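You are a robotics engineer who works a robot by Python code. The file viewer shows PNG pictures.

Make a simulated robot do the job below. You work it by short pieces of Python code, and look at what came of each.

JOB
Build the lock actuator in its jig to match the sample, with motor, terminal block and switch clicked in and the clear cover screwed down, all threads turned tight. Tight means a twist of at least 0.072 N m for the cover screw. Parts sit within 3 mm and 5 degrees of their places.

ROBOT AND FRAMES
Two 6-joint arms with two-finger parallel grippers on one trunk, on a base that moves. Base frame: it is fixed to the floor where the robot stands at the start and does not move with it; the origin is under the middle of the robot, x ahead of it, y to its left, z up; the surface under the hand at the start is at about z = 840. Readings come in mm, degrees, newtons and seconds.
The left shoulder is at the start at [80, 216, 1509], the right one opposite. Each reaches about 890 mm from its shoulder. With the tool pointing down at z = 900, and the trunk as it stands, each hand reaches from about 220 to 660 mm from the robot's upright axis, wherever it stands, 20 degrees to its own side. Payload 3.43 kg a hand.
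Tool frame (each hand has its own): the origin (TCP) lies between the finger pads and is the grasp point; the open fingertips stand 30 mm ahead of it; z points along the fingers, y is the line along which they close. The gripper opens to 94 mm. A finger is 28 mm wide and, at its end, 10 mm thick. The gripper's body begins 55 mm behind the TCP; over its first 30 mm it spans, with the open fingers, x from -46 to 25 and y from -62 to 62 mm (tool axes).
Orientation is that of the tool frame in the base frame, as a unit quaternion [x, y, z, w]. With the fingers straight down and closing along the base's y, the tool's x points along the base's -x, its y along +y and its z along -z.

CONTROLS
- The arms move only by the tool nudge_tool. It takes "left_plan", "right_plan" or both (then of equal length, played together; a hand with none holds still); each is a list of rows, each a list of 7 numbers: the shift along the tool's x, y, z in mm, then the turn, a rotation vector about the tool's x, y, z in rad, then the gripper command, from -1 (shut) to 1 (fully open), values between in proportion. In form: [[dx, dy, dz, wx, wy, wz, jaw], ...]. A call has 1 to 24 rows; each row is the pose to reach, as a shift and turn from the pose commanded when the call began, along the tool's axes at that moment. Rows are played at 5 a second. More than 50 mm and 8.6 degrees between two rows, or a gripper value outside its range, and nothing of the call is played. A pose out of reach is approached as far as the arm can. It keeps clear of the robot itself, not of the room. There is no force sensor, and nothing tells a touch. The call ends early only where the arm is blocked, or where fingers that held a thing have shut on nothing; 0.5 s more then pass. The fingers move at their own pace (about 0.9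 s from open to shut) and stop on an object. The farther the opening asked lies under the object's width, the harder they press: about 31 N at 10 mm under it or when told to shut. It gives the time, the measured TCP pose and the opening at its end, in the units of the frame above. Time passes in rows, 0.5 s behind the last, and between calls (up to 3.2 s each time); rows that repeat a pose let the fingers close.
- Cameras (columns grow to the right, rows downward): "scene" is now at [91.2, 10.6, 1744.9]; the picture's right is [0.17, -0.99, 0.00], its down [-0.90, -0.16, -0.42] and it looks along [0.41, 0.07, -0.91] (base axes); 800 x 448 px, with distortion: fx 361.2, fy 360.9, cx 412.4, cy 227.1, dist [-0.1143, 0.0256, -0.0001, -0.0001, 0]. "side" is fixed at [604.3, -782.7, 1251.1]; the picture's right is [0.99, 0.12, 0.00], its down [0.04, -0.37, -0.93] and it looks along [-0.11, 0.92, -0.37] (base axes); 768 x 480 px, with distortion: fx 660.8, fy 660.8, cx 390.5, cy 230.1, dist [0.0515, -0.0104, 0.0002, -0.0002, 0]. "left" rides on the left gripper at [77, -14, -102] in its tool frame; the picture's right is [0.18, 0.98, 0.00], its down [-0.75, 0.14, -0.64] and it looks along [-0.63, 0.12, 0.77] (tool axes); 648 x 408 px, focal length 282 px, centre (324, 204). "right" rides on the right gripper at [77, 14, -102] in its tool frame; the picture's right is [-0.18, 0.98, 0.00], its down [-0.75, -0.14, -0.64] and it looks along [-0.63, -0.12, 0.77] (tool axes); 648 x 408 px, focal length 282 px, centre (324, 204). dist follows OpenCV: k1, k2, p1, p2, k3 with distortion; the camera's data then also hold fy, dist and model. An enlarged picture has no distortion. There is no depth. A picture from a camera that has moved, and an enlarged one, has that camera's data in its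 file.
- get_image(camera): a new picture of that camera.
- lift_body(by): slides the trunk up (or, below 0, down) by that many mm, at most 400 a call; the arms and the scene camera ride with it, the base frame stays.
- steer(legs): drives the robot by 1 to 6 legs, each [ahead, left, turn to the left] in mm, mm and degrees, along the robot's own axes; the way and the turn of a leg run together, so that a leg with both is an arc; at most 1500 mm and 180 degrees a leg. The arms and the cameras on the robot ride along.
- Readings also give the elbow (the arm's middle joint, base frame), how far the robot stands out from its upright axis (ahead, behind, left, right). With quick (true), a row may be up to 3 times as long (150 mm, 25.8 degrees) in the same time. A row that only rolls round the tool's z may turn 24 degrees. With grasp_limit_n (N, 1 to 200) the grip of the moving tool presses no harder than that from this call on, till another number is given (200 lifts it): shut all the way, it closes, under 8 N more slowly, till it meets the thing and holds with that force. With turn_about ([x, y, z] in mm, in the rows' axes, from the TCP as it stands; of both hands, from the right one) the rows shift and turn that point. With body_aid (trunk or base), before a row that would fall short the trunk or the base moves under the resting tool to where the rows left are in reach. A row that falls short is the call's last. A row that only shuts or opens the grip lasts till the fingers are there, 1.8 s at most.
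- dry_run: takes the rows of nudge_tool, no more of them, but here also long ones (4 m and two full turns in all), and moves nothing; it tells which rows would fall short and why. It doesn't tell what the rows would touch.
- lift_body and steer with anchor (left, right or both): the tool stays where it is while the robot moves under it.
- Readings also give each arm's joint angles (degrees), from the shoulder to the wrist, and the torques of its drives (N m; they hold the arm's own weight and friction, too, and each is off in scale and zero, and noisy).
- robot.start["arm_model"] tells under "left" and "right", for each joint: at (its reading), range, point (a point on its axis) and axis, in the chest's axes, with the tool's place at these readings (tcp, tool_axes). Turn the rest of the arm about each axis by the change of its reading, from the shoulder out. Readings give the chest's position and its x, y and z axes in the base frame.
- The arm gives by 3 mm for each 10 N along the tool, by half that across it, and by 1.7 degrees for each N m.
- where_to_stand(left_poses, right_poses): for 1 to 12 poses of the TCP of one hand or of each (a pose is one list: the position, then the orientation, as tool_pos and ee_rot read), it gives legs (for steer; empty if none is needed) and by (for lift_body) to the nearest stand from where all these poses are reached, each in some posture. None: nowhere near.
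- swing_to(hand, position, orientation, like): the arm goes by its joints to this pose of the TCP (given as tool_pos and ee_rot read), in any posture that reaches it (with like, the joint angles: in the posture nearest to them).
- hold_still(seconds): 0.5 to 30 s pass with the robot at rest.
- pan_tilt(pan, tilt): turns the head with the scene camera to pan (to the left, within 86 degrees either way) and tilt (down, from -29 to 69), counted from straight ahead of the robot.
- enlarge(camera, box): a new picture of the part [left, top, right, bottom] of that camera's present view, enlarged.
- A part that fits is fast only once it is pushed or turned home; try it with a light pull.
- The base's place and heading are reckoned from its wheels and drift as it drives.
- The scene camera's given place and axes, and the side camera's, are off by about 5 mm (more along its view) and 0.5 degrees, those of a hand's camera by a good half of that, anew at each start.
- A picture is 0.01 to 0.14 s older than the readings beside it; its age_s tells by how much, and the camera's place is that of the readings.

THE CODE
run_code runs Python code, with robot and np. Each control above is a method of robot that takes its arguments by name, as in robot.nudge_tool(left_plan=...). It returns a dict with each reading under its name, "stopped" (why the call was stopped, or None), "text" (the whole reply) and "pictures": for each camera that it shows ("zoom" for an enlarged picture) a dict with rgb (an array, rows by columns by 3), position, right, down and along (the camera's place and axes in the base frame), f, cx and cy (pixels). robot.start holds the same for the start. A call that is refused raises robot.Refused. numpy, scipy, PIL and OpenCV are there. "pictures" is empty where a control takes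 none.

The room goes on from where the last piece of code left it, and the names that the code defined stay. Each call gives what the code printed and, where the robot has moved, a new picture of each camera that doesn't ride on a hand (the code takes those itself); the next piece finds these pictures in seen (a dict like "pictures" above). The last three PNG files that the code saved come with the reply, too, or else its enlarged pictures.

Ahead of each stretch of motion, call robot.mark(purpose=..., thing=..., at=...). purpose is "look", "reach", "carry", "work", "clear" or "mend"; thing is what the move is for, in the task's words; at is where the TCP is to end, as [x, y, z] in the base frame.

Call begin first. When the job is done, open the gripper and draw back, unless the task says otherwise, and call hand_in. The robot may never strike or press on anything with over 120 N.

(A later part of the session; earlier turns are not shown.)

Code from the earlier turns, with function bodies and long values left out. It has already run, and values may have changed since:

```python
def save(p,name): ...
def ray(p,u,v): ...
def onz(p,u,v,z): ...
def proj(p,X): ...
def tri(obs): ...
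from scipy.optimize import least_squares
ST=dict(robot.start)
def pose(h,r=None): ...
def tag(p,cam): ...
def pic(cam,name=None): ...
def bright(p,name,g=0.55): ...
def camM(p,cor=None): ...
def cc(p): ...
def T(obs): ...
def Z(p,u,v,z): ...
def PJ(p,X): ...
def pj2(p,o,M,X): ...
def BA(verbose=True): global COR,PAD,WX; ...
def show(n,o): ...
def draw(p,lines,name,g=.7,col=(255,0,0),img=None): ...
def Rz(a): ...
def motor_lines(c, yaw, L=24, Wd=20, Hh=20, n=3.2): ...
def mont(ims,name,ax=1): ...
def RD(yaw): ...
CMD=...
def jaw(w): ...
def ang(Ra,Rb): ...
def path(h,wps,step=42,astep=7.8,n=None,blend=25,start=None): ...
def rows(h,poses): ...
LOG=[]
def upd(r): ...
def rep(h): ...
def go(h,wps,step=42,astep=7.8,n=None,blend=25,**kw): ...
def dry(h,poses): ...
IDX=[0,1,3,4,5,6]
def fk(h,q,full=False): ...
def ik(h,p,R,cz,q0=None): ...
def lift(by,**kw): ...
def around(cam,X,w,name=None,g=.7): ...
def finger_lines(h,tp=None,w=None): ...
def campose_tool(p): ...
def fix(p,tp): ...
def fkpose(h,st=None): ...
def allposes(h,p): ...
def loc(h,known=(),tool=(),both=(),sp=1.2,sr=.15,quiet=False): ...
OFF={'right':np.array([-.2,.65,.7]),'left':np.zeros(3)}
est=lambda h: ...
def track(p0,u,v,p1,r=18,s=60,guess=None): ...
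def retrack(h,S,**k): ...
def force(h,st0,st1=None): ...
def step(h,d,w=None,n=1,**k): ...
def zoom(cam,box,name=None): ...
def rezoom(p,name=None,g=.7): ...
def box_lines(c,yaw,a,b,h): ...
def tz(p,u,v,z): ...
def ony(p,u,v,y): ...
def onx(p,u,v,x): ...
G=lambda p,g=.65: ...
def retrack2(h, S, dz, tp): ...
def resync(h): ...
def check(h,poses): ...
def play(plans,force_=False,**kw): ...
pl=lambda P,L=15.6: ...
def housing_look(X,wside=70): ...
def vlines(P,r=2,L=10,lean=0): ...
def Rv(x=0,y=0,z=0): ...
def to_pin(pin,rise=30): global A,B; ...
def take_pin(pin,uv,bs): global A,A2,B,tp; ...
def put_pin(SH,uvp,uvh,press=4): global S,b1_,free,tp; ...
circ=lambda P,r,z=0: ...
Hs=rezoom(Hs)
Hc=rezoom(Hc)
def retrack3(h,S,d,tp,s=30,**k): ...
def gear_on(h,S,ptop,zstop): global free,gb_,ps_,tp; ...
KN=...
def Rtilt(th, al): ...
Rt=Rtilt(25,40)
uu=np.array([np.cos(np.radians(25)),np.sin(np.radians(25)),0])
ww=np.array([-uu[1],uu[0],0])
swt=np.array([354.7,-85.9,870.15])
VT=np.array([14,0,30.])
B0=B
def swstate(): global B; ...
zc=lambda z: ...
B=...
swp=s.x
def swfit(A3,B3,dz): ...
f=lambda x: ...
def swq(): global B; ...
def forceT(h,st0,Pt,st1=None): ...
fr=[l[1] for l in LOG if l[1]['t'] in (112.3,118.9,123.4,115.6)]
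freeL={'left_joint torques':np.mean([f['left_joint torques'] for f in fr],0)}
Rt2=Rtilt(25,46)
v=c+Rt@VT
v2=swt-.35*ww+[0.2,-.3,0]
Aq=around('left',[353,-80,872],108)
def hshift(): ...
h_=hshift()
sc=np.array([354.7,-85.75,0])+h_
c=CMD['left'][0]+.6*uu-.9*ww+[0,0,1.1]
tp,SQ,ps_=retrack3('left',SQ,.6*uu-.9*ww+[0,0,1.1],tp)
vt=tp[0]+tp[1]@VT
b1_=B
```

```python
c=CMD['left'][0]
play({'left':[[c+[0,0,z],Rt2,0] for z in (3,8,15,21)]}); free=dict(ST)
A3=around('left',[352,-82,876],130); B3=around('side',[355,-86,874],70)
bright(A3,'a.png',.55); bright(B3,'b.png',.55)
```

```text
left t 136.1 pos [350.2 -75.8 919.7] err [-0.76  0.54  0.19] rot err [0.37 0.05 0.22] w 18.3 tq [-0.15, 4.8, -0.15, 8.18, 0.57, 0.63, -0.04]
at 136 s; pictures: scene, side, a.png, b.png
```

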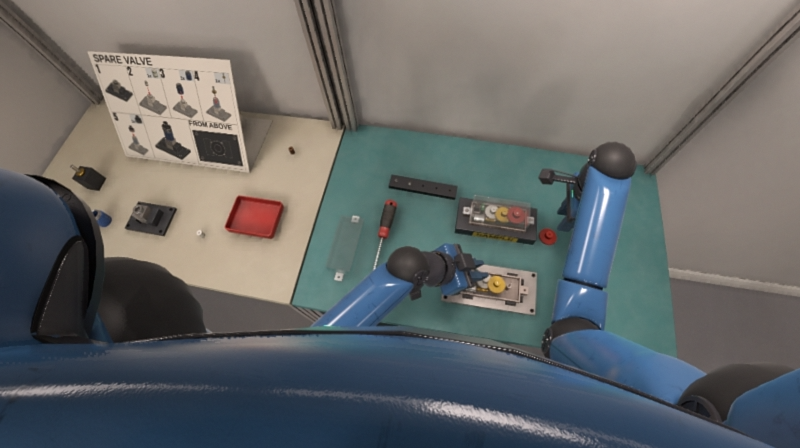

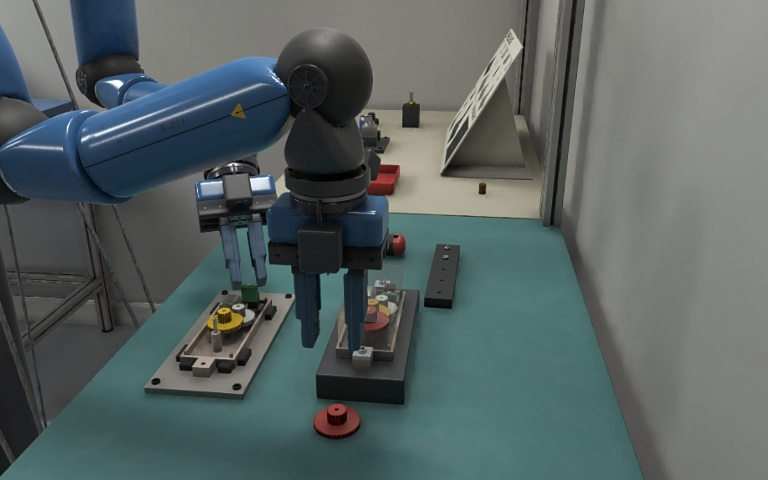

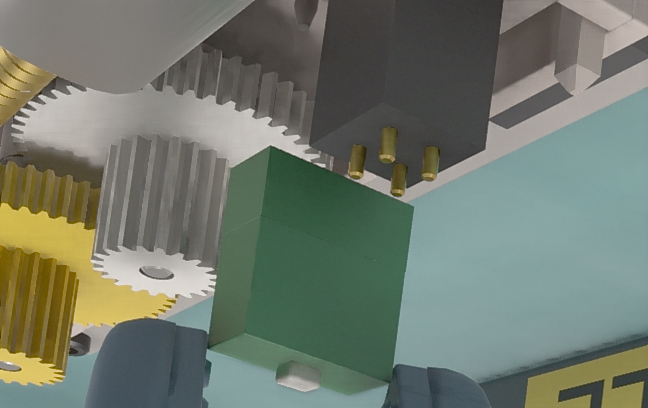

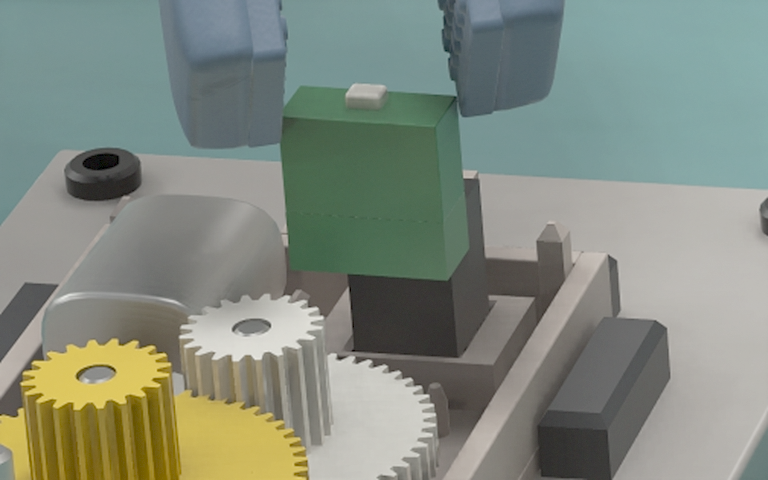

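```python
pf=Z(B3,553,223,864.75); h_=pf-np.array([366.75,-62.5,864.75]); print(h_)
kp2=[(A3,387,160.5,KN['bp3']+h_),(A3,429.5,177.5,KN['bp2']+h_),(A3,577,93,pf)]
tp=loc('left',kp2,both=[((A3,246,333),(B3,300,86)),((A3,391,382),(B3,456,96)),((A3,230,168),(B3,290,268)),((A3,414,206),(B3,469,249)),((A3,156,272),(B3,251.5,326.5))]); Af=fix(A3,tp)
ob3=[(Af,246,333,(-1,1,1)),(Af,391,382,(1,1,1)),(Af,209,347,(-1,-1,1)),(Af,351,396,(1,-1,1)),(Af,271,146,(-1,1,0)),(Af,230,168,(-1,-1,0)),(Af,414,206,(1,1,0)),(B3,300,86,(-1,1,1)),(B3,456,96,(1,1,1)),(B3,436,125,(1,-1,1)),(B3,450,280,(1,-1,0)),(B3,469,249,(1,1,0)),(B3,290,268,(-1,-1,0))]
f=lambda x:np.concatenate([PJ(p,x[:3]+Rv(*x[3:6])@(np.array(s)*x[6:9]))-[u,v] for p,u,v,s in ob3])
s=least_squares(f,swp); sx=s.x; print(sx,s.fun.round(1),'pegs',Z(Af,305,25,855.85),Z(B3,435,384,855.85))
home=np.array([354.65,-85.8,850.0])+h_; t_home=tp[0]+home-sx[:3]; vt=t_home+tp[1]@VT; print(home,'V at home',vt,(vt-home)@ww)
ring=np.array(circ(np.array([349,-111,875.9]),7.3)); loc_=(ring-t_home)@tp[1]; print('pinion rim beyond fingertip plane by',loc_[:,2].min()-30)
```

```text
[0.06 0.07 0.  ]
loc [349.85 -75.65 918.99] vs cmd [-1.12  0.68 -0.52] vs read [-0.35  0.15 -0.71] rot [0.37 0.05 0.19] res mm [ 0.14 -0.05  0.16  0.15 -0.11 -0.05 -0.08 -0.02  0.08 -0.02 -0.04 -0.02  0.03 -0.02  0.    0.   -0.    0.   -0.03 -0.01  0.03 -0.01 -0.03 -0.01
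  0.03 -0.01] [[ 345.44  -81.76  890.39]
 [ 363.28  -81.84  890.33]
 [ 345.14  -89.05  871.4 ]
 [ 363.41  -81.82  871.26]
 [ 348.43 -110.54  875.75]]
[354.35 -85.47 871.33  -0.12   0.1   -0.6    9.02   3.65  19.03] [-0.7 -0.6  0.6  0.4 -1.5  0.9 -0.6 -1.  -1.  -1.2  1.6  0.1 -0.9  0.6  0.6 -0.4  1.6 -0.   0.8  0.2 -1.6 -0.9 -0.1 -0.1  1.5  0.3] pegs [349.38 -85.04 855.85] [359.5  -85.46 855.85]
[354.71 -85.73 850.  ] V at home [355.22 -86.44 866.67] -0.8584058737258379
pinion rim beyond fingertip plane by 2.3041891237268857
at 136 s; pictures: none, as the robot has not moved
```

```python
def swq():
    global B
    B=rezoom(B0); a=np.array(track(B0,384,258,B,r=22,s=45))-[384,258]; b=np.array(track(B0,72,378,B,s=30))-[72,378]; p=np.array(track(B0,384,183,B,r=12,s=25))-[384,183]
    F=forceT('left',freeL,VT); F=np.array([F@uu,F@ww,F[2]]); print('cmd z %.2f'%CMD['left'][0][2],'above home %.2f'%((9.5-(a[1]-p[1]))/8.8),'dx %.2f'%((a[0]-p[0]-1.3)/10),'housing px',p,b,'F uwz',F); return (9.5-(a[1]-p[1]))/8.8,F
freeL={'left_joint torques':np.mean([l[1]['left_joint torques'] for l in LOG if l[1]['t'] in (133.8,136.1)],0)}
c=CMD['left'][0]+[.1,-.1,0]
play({'left':[[c+[0,0,z],Rt2,0] for z in (-5,-11,-15,-17.5,-20,-22.2)]}); swq(); bright(B,'a.png')
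```

```text
left t 137.7 pos [350.7 -75.7 899. ] err [-0.36  0.74  1.69] rot err [ 0.14 -0.11  0.17] w 18.3 tq [-0.37, 4.32, 0.22, 8.02, 0.5, 0.4, -0.01]
cmd z 897.31 above home 0.08 dx 0.01 housing px [-0.4   0.59] [-0.13  2.42] F uwz [-0.27  0.42 -0.8 ]
at 138 s; pictures: scene, side, a.png
```

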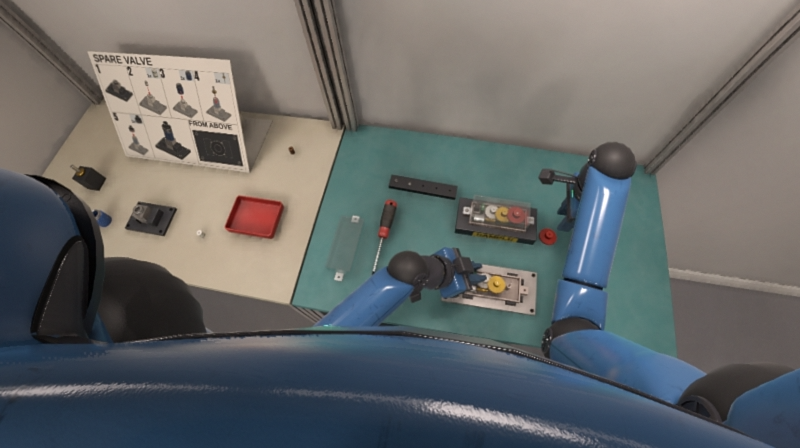

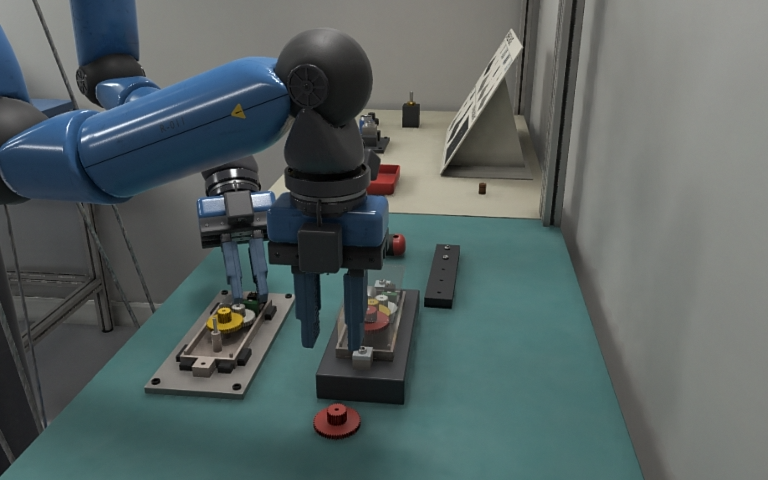

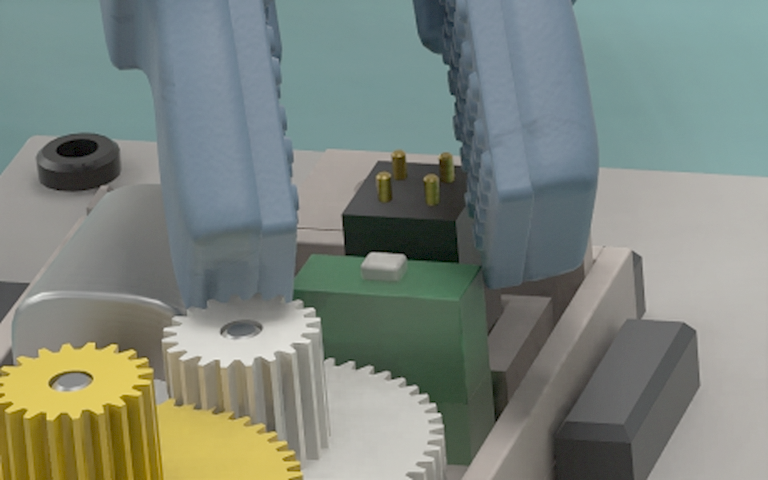

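```python
c0=CMD['left'][0].copy()
play({'left':[[c0+[0,0,-3]+.4*ww,Rt2,0],[c0+[0,0,-6]+.8*ww,Rt2,0]]},quiet=True); hh,F=swq()
lat=.8*ww-(F[0]*uu+F[1]*ww)/5
play({'left':[[c0+[0,0,-10]+lat*10/6,Rt2,0],[c0+[0,0,-14]+lat*14/6,Rt2,0]]},quiet=True,grasp_limit_n=200); hh,F=swq(); print(lat); b1_=B; bright(B,'a.png')
```

```text
cmd z 891.31 above home -0.04 dx 0.00 housing px [-0.13  0.85] [-0.27  2.61] F uwz [  0.96  -3.18 -11.84]
weak match 0.8 (384, 183)
cmd z 883.31 above home -0.15 dx 1.11 housing px [-10.36  -0.35] [0.2  2.65] F uwz [  1.69  -0.88 -23.89]
[-0.78  1.22  0.  ]
at 139 s; pictures: scene, side, a.png
```

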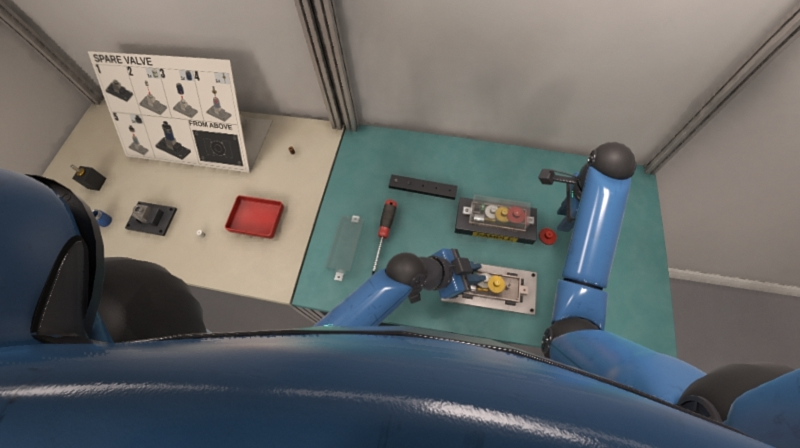

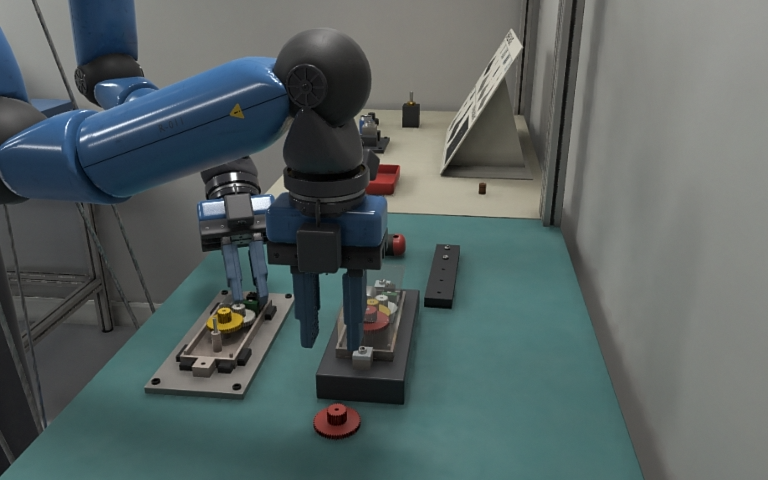

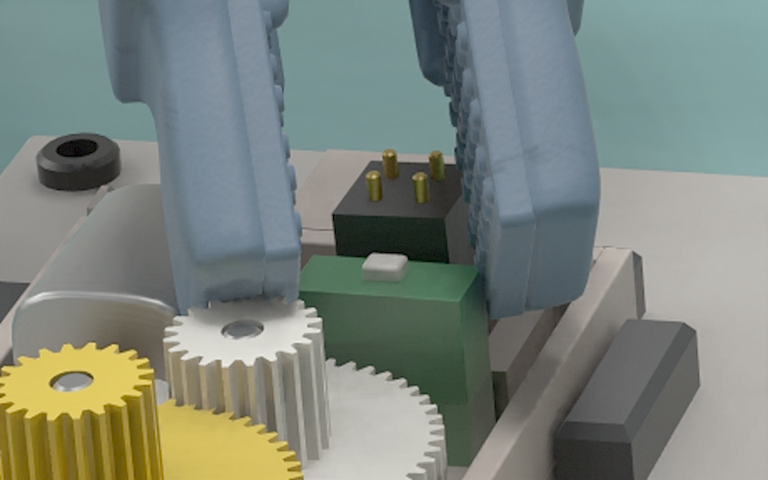

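```python
def swq():
    global B
    B=rezoom(B0); a=np.array(track(B0,384,258,B,r=22,s=45))-[384,258]; b=np.array(track(B0,72,378,B,s=30))-[72,378]; p=np.array(track(B0,384,183,B,r=12,s=25))-[384,183]; e=np.array(track(B0,335,153,B,r=14,s=25))-[335,153]; m=np.array(track(B0,45,305,B,r=20,s=25))-[45,305]
    F=forceT('left',freeL,VT); F=np.array([F@uu,F@ww,F[2]]); print('cmd z %.2f'%CMD['left'][0][2],'above home %.2f'%((9.5-(a[1]-p[1]))/8.8),'px sw',a,'block',p,'yel',b,'motor',m,'F uwz',F); return (9.5-(a[1]-p[1]))/8.8,F
play({'left':[[c0+[0,0,-8]+lat,Rt2,0],[c0+[0,0,-3.2],Rt2,0]]},quiet=True); swq(); b1_=B
play({'left':[[c0+[0,0,-1.8],Rt2,0],[c0+[0,0,-.6],Rt2,0]]},quiet=True); swq()
mont([G(b1_),G(B)],'a.png')
```

```text
weak match 0.35 (335, 153)
cmd z 894.11 above home 0.05 px sw [4.42 8.15] block [-3.92 -0.94] yel [0.56 2.14] motor [0.52 0.05] F uwz [-0.14  1.45 -0.25]
weak match 0.37 (335, 153)
cmd z 896.71 above home 2.17 px sw [  2.86 -10.72] block [-3.47 -1.08] yel [0.66 2.06] motor [0.54 0.01] F uwz [0.07 2.91 2.18]
at 141 s; pictures: scene, side, a.png
```

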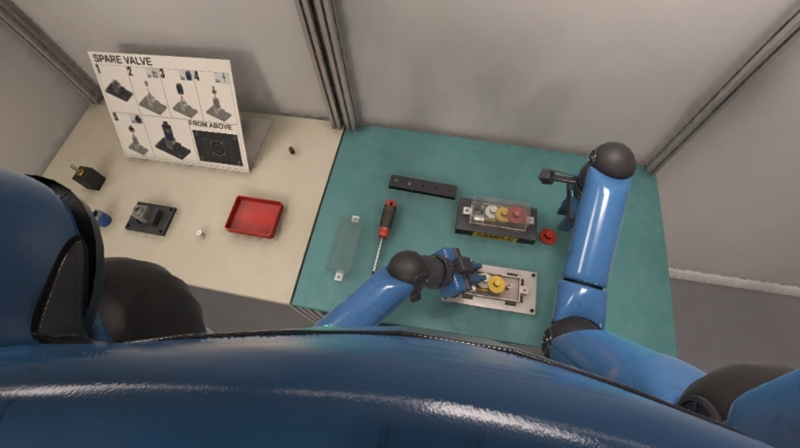

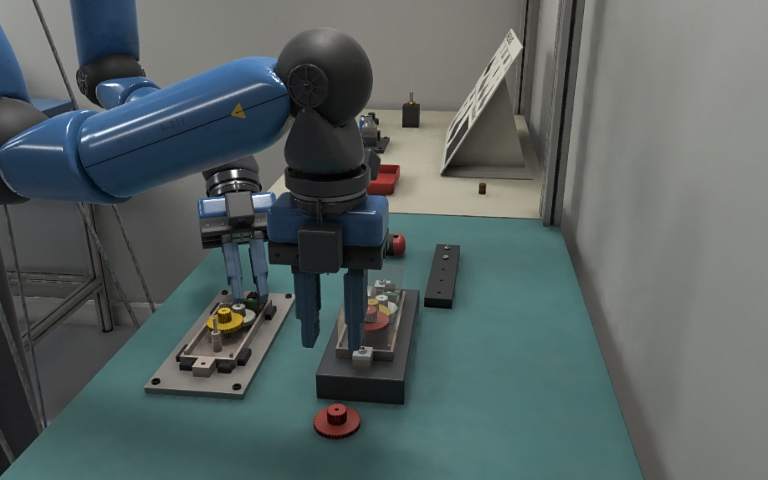

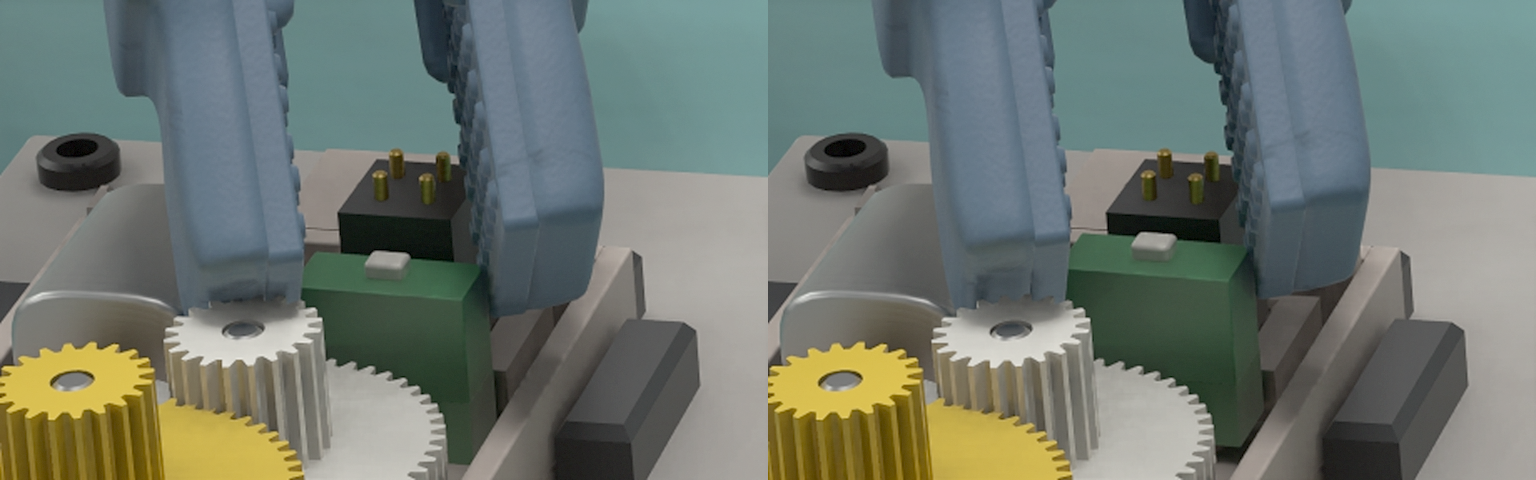

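```python
c=CMD['left'][0]-.4*ww
play({'left':[[c+[0,0,z],Rt2,0] for z in (4,9,12)]},quiet=True); b1_=rezoom(B0)
play({'left':[[c+[0,0,z],Rt2,0] for z in (8,4.5,2,0)]},quiet=True); hh,F=swq(); b2_=B
if hh<3.8 and F[2]>-4:
    play({'left':[[c,Rt2,24]]},quiet=True); swq()
mont([G(b1_),G(B)],'a.png')
```

```text
weak match 0.39 (335, 153)
cmd z 896.71 above home 2.33 px sw [  2.99 -11.73] block [-2.26 -0.77] yel [1.27 2.33] motor [1.73 0.12] F uwz [-0.19  0.19  0.04]
weak match 0.41 (335, 153)
cmd z 896.71 above home 1.08 px sw [ 1.57 -0.71] block [-2.2  -0.74] yel [1.28 2.34] motor [1.81 0.13] F uwz [-0.2   0.68  0.29]
at 144 s; pictures: scene, side, a.png
```

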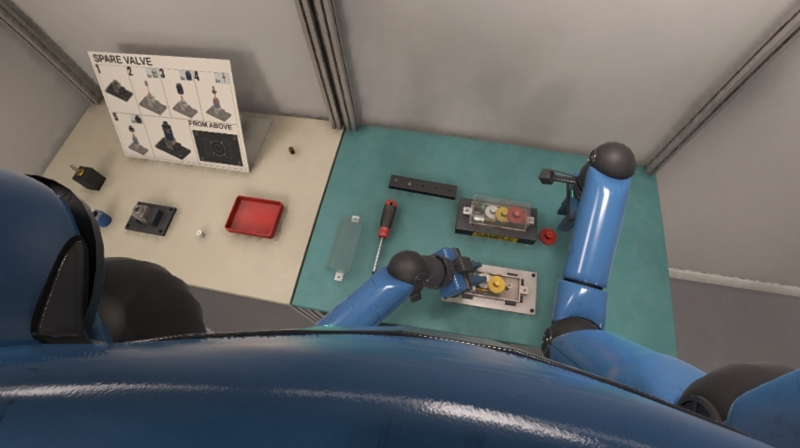

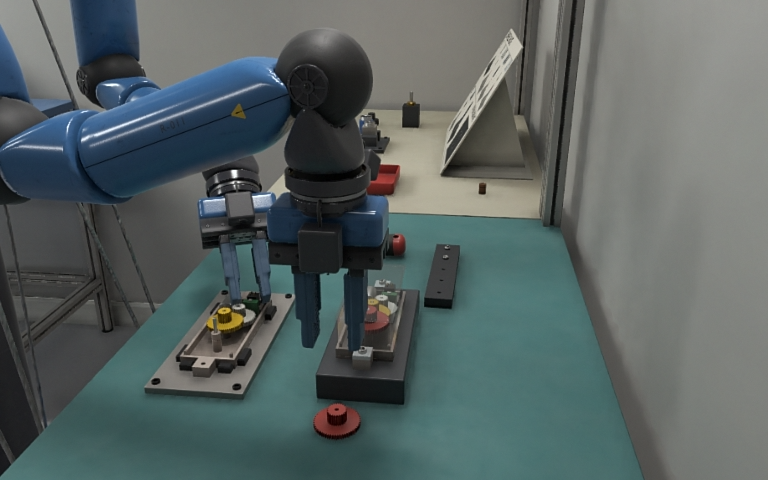

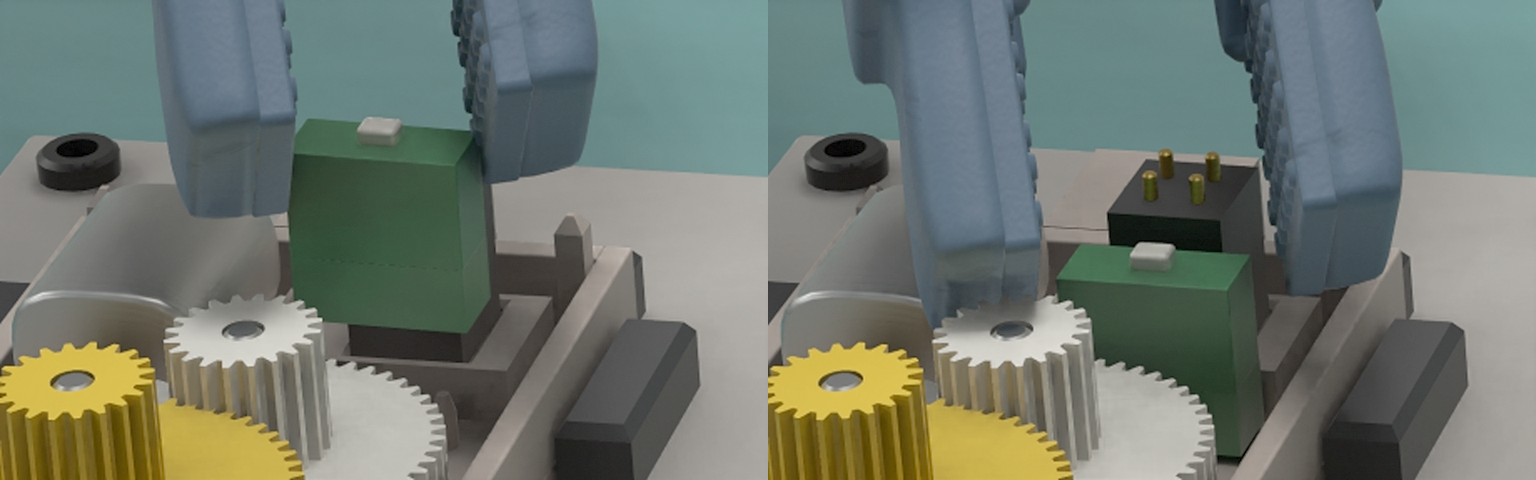

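```python
c=CMD['left'][0]+.4*ww
play({'left':[[c+[0,0,6.6],Rt2,24],[c+[0,0,6.6],Rt2,9]]},quiet=True)
Aq=around('left',[353,-80,872],150); swq()
freeL={'left_joint torques':np.mean([l[1]['left_joint torques'] for l in LOG[-4:]],0)}
OFF['left']=np.array([-.6,.5,0]); draw(fix(Aq,est('left')),[[v] for v in KN.values()]+[[pf]],'a.png',.6); draw(B,finger_lines('left',est('left')),'b.png',.6); print(ST['left_width'])
```

```text
cmd z 903.31 above home 1.05 px sw [ 0.98 -0.29] block [-2.39 -0.58] yel [1.3  2.36] motor [1.65 0.1 ] F uwz [-0.05  1.7   1.3 ]
8.2
at 145 s; pictures: scene, side, a.png, b.png
```

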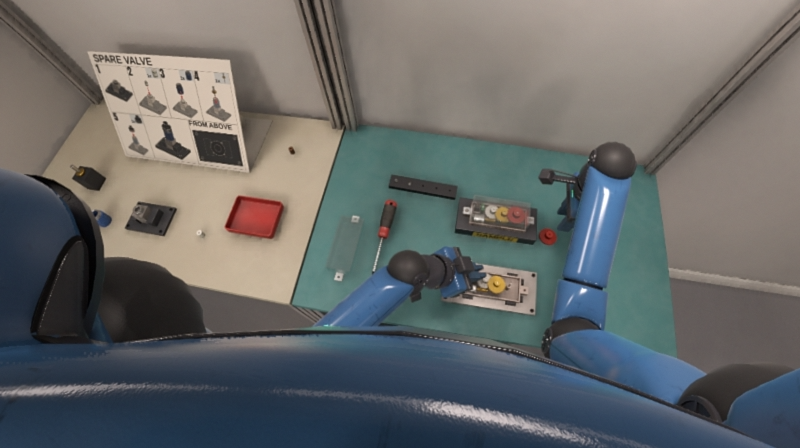

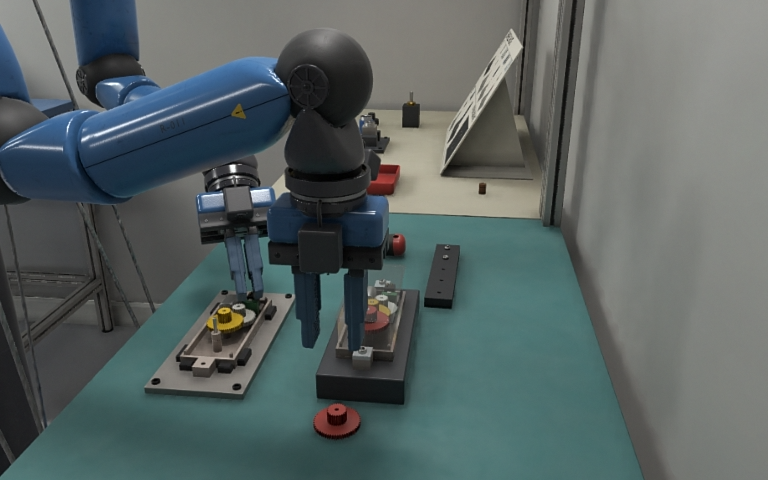

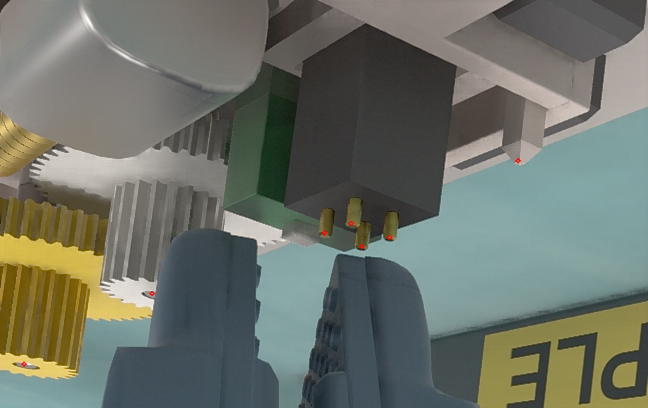

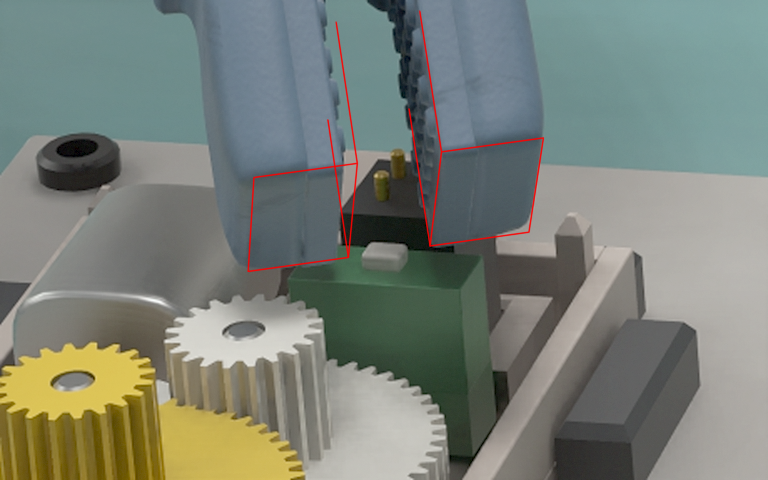

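```python
t_,R_=est('left'); vt=t_+R_@VT; print(vt,(vt-home)@uu,(vt-home)@ww); Bf=B
def fing(): return np.array(track(Bf,448,152,B,r=20,s=45))-[448,152]
for i,dz in enumerate((-1.5,-.7,-.7,-.7,-.7,-.7,-.7,-.7,-.7,-.7)):
    step('left',[0,0,dz],quiet=True); hh,F=swq(); print('    finger down mm %.2f'%(fing()[1]/8.9))
    if hh<.05: break
bright(B,'a.png')
```

```text
[355.47 -86.68 872.4 ] 0.2874682134340621 -1.1821515611054048
cmd z 901.81 above home 1.06 px sw [ 0.83 -0.4 ] block [-2.37 -0.59] yel [1.31 2.35] motor [1.65 0.1 ] F uwz [ 0.21 -0.14  0.08]
    finger down mm 1.41
cmd z 901.11 above home 0.56 px sw [4.41 4.24] block [-2.73 -0.37] yel [1.33 2.37] motor [1.7  0.12] F uwz [ 0.07  0.23 -1.22]
    finger down mm 2.13
cmd z 900.41 above home 0.47 px sw [2.54 5.  ] block [-2.73 -0.36] yel [1.33 2.37] motor [1.68 0.11] F uwz [ 0.05  0.75 -0.65]
    finger down mm 2.11
weak match 0.79 (335, 153)
cmd z 899.71 above home -0.15 px sw [ 1.72 10.64] block [-2.33 -0.22] yel [1.03 2.71] motor [0.74 0.79] F uwz [ 0.26 -0.54 -2.12]
    finger down mm 2.87
at 146 s; pictures: scene, side, a.png
```

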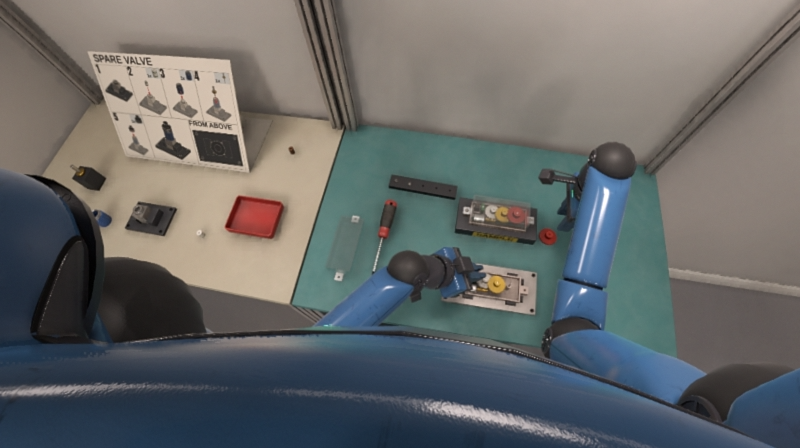

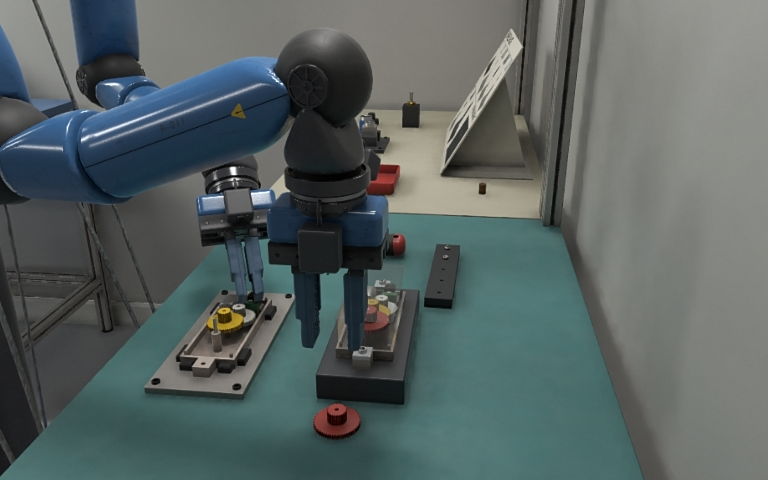

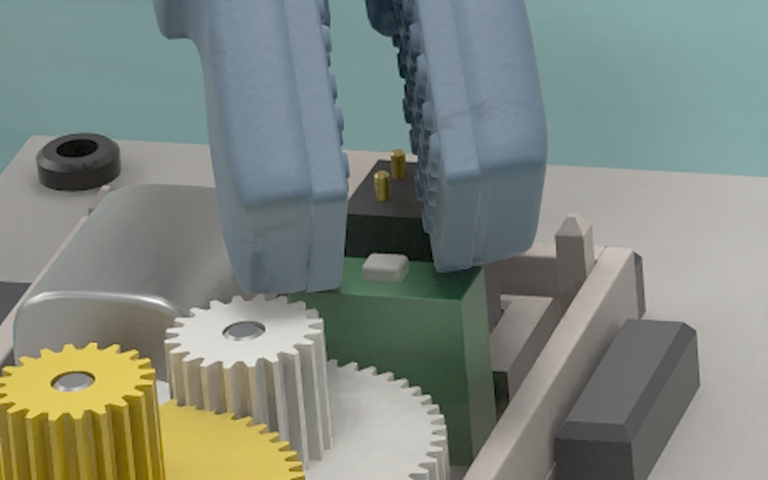

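```python
c0=CMD['left'][0].copy()
play({'left':[[c0+[0,0,-z]+lat*z/6,Rt2,9] for z in (4,9,13)]},quiet=True); swq()
robot.mark(purpose='clear',thing='switch',at=[345,-60,935])
play({'left':[[c0+[0,0,-z]+lat*max(z,0)/6,Rt2,9] for z in (7,1,-5)]},quiet=True); swq()
Cv=zoom('side',[268,190,412,270]); Cs=around('scene',[385,230,860],150); mont([G(Cv,.8),G(Cs,.8)],'a.png'); bright(B,'b.png')
```

```text
cmd z 886.71 above home -0.17 px sw [ 2.06 11.25] block [-2.02  0.27] yel [1.78 2.87] motor [1.06 0.98] F uwz [  1.51  -6.28 -33.22]
cmd z 904.71 above home -0.16 px sw [ 1.83 10.63] block [-2.26 -0.3 ] yel [0.96 2.67] motor [0.7  0.76] F uwz [-0.17  1.39  1.26]
at 148 s; pictures: scene, side, a.png, b.png
```

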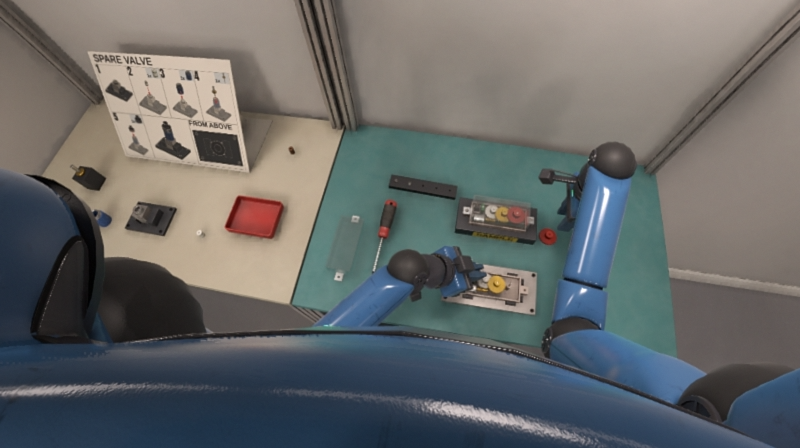

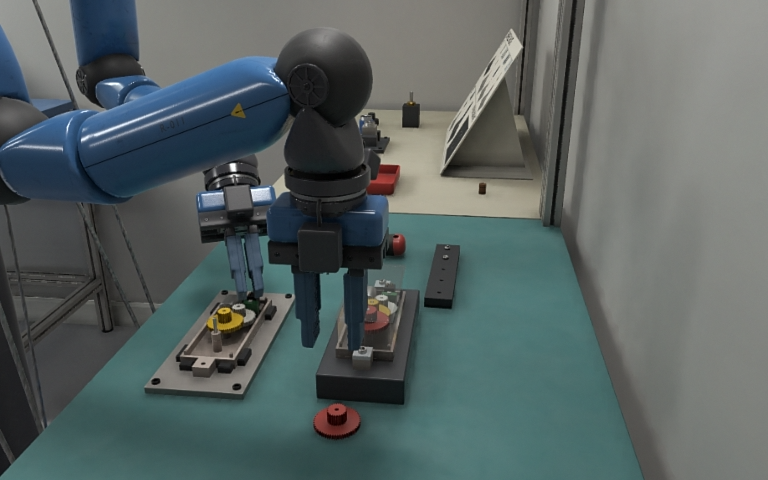

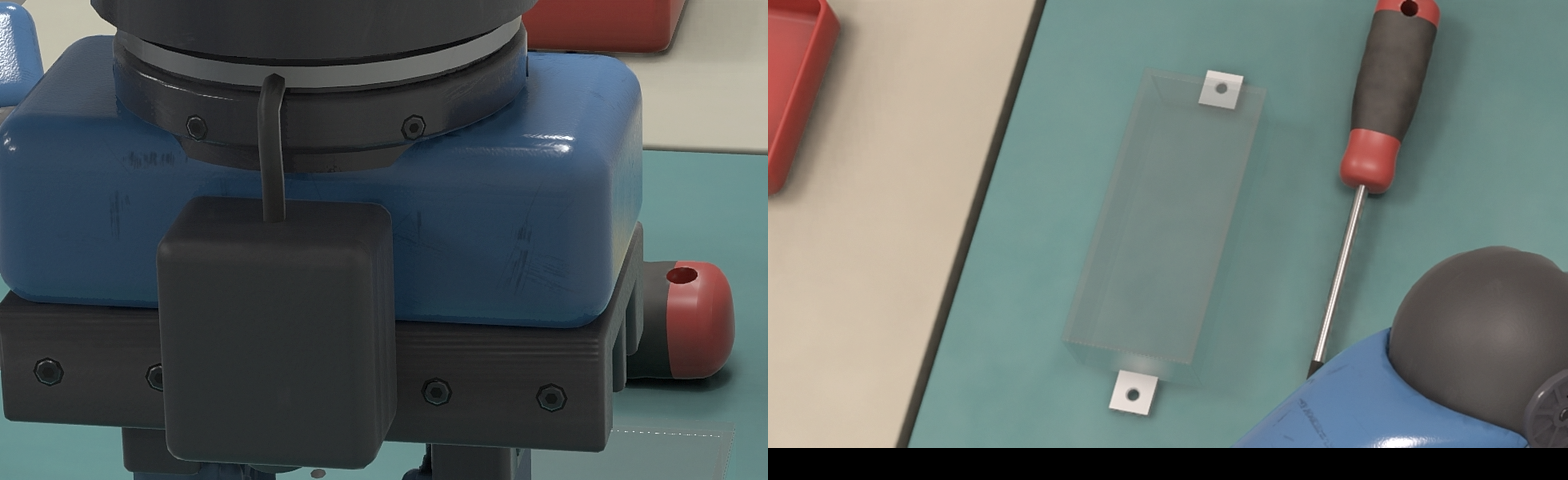

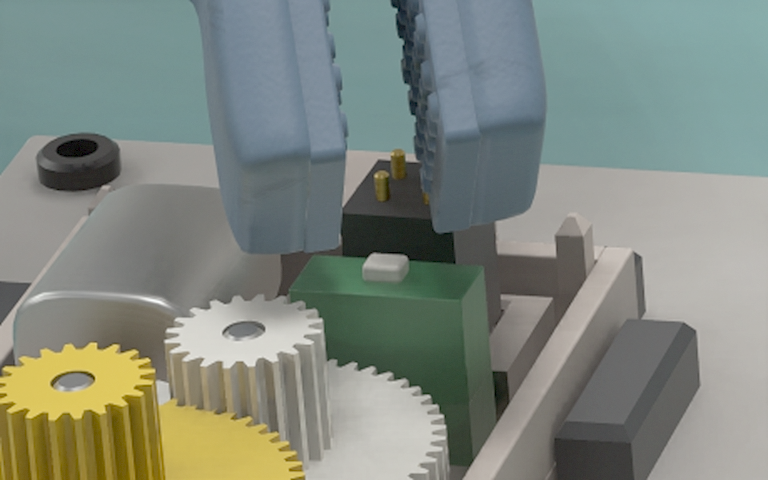

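```python
tN=Z(Cs,1132.5-768,394.5,844); tF=Z(Cs,1221-768,88.5,844); cv=(tN+tF)/2; ycv=np.degrees(np.arctan2(*(tF-tN)[[1,0]])); print(tN,tF,cv,ycv)
gr=WX['rg']; OFF['right']=np.array([0,1.,1.]); c=CMD['left'][0]
robot.mark(purpose='reach',thing='red gear',at=[float(gr[0]),float(gr[1]),877.5])
N=14
pl_=path('left',[(c+[0,0,18],None,None),([372,110,950],RD(-25),60),([cv[0],cv[1],935],RD(ycv),82)],step=34,blend=12,n=N)
pr=path('right',[([gr[0],gr[1]-1,915],None,32),(np.array([gr[0],gr[1],889])-OFF['right'],None,32)],step=30,n=N)
print(max(ang(a[1],b[1]) for a,b in zip(pl_,pl_[1:])))
play({'right':pr,'left':pl_})
A=around('right',gr+[0,0,-6],180); B=around('side',gr,110)
mont([draw(fix(A,est('right')),[[gr],circ(gr,9),circ(gr,21.5,-11)],None,.8),draw(B,finger_lines('right',est('right'))+[[gr]],None)],'a.png')
Hs=rezoom(Hs); Hc=rezoom(Hc)
mont([draw(Hs,[[WX[k]+[0,0,18]] for k in('b1','b2','b3')],None),draw(Hc,[[WX[k]+[0,0,18]] for k in('b1','b2','b3')],None)],'b.png')
```

```text
[305.26 232.52 844.  ] [463.29 228.77 844.  ] [384.28 230.65 844.  ] -1.358735723559773
7.107598250885564
right t 151.9 pos [ 497.  -263.   889.1] err [0.83 1.22 1.1 ] rot err [ 0.08  0.08 -0.32] w 30.1 tq [1.1, 10.98, -1.1, 9.85, 0.14, 0.06, 0.15]
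left t 151.9 pos [383.2 231.1 935.1] err [-1.08  0.45  0.1 ] rot err [0.12 0.11 0.21] w 82.7 tq [-0.48, 6.42, 0.0, 7.61, 0.03, -0.04, 0.0]
at 152 s; pictures: scene, side, a.png, b.png
```

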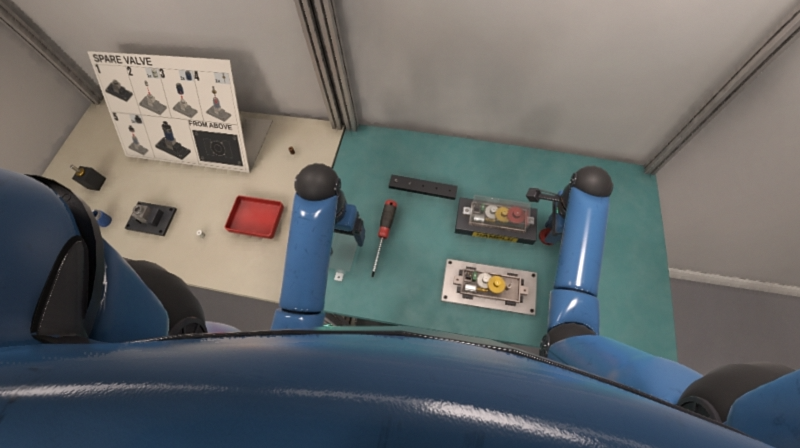

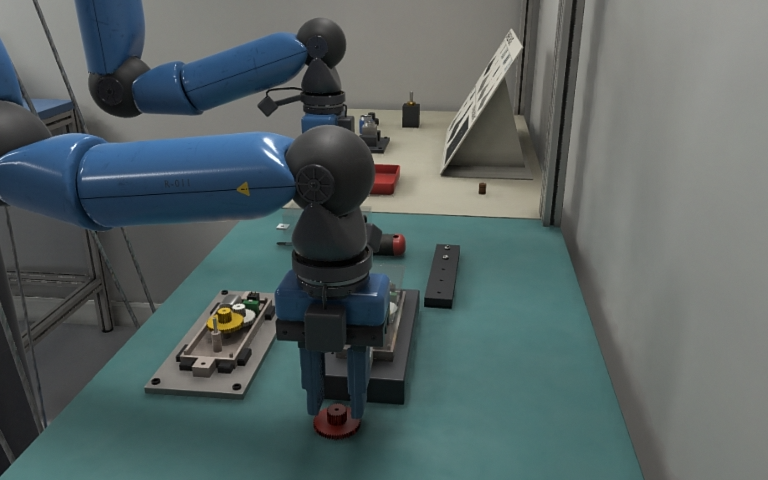

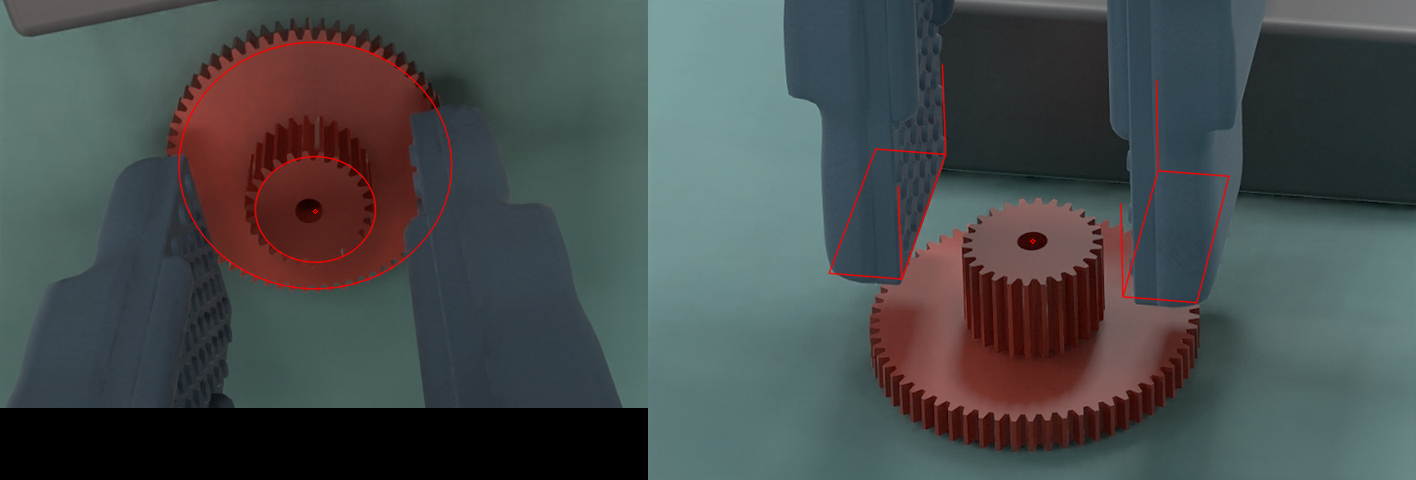

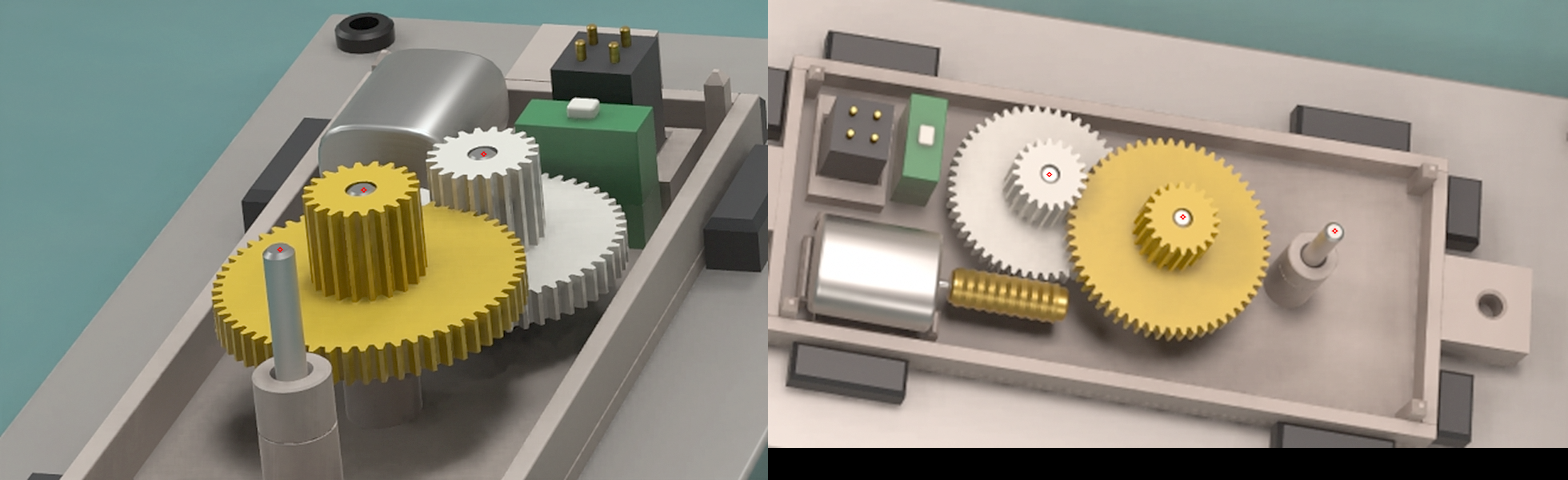

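```python
tp=loc('right',[(A,309,211,gr)],[(B,1135-648,304,[-13.84,16,30]),(B,900-648,285,[-13.84,-16,30])])
OFF['right']=.6*(tp[0]-CMD['right'][0])+.4*np.array([0,1,1.])
g=np.array([gr[0],gr[1],877.5])-OFF['right']; R_=RD(-90)
play({'right':[[g+[0,0,6],R_,28],[g,R_,26],[g,R_,0]]})
Ag=around('right',gr,130)
p3t=Z(Hs,279,248.5,890.9); p2t=Z(Hs,361.5,190,883.9); p1t=Z(Hs,482.5,153.5,875.9); print(p1t,p2t,p3t)
robot.mark(purpose='carry',thing='red gear',at=[float(p3t[0]),float(p3t[1]),910.4])
OFF['right']=np.array([-.8,1.5,0]); tg=p3t+[0,0,37.5+6]-OFF['right']; c=CMD['right'][0]
go('right',[([c[0]-3,c[1]-2,915],None,None),([420,-225,950],None,None),([tg[0],tg[1],952],None,None),(tg,None,None)],step=28,blend=14)
A=around('right',[345,-135,880],300); B=around('side',p3t+[0,0,6],90); A2=rezoom(Ag)
draw(fix(A,est('right')),[[p1t],[p2t],[KN['bp1']]],'a.png');draw(B,[[p3t]],'b.png',.7); bright(A2,'c.png',.6)
```

```text
loc [ 497.05 -263.82  888.28] vs cmd [0.89 0.4  0.28] vs read [ 0.05 -0.82 -0.82] rot [ 0.08  0.07 -0.3 ] res mm [-0.05  0.02 -0.05  0.04 -0.01 -0.08] []
right t 153.0 pos [ 494.6 -262.6  877.4] err [-1.03  1.26  0.47] rot err [ 0.08  0.08 -0.32] w 16.1 tq [1.21, 10.34, -1.08, 10.18, 0.2, 0.08, 0.08]
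[ 348.95 -111.3   875.9 ] [ 341.78 -137.58  883.9 ] [ 341.77 -166.27  890.9 ]
right t 155.5 pos [ 341.5 -168.5  935.4] err [-1.07 -0.73  1.  ] rot err [-0.08 -0.08 -0.32] w 16.1 tq [1.15, 4.73, -1.31, 10.06, 0.17, 0.03, 0.12]
at 155 s; pictures: scene, side, a.png, b.png, c.png
```

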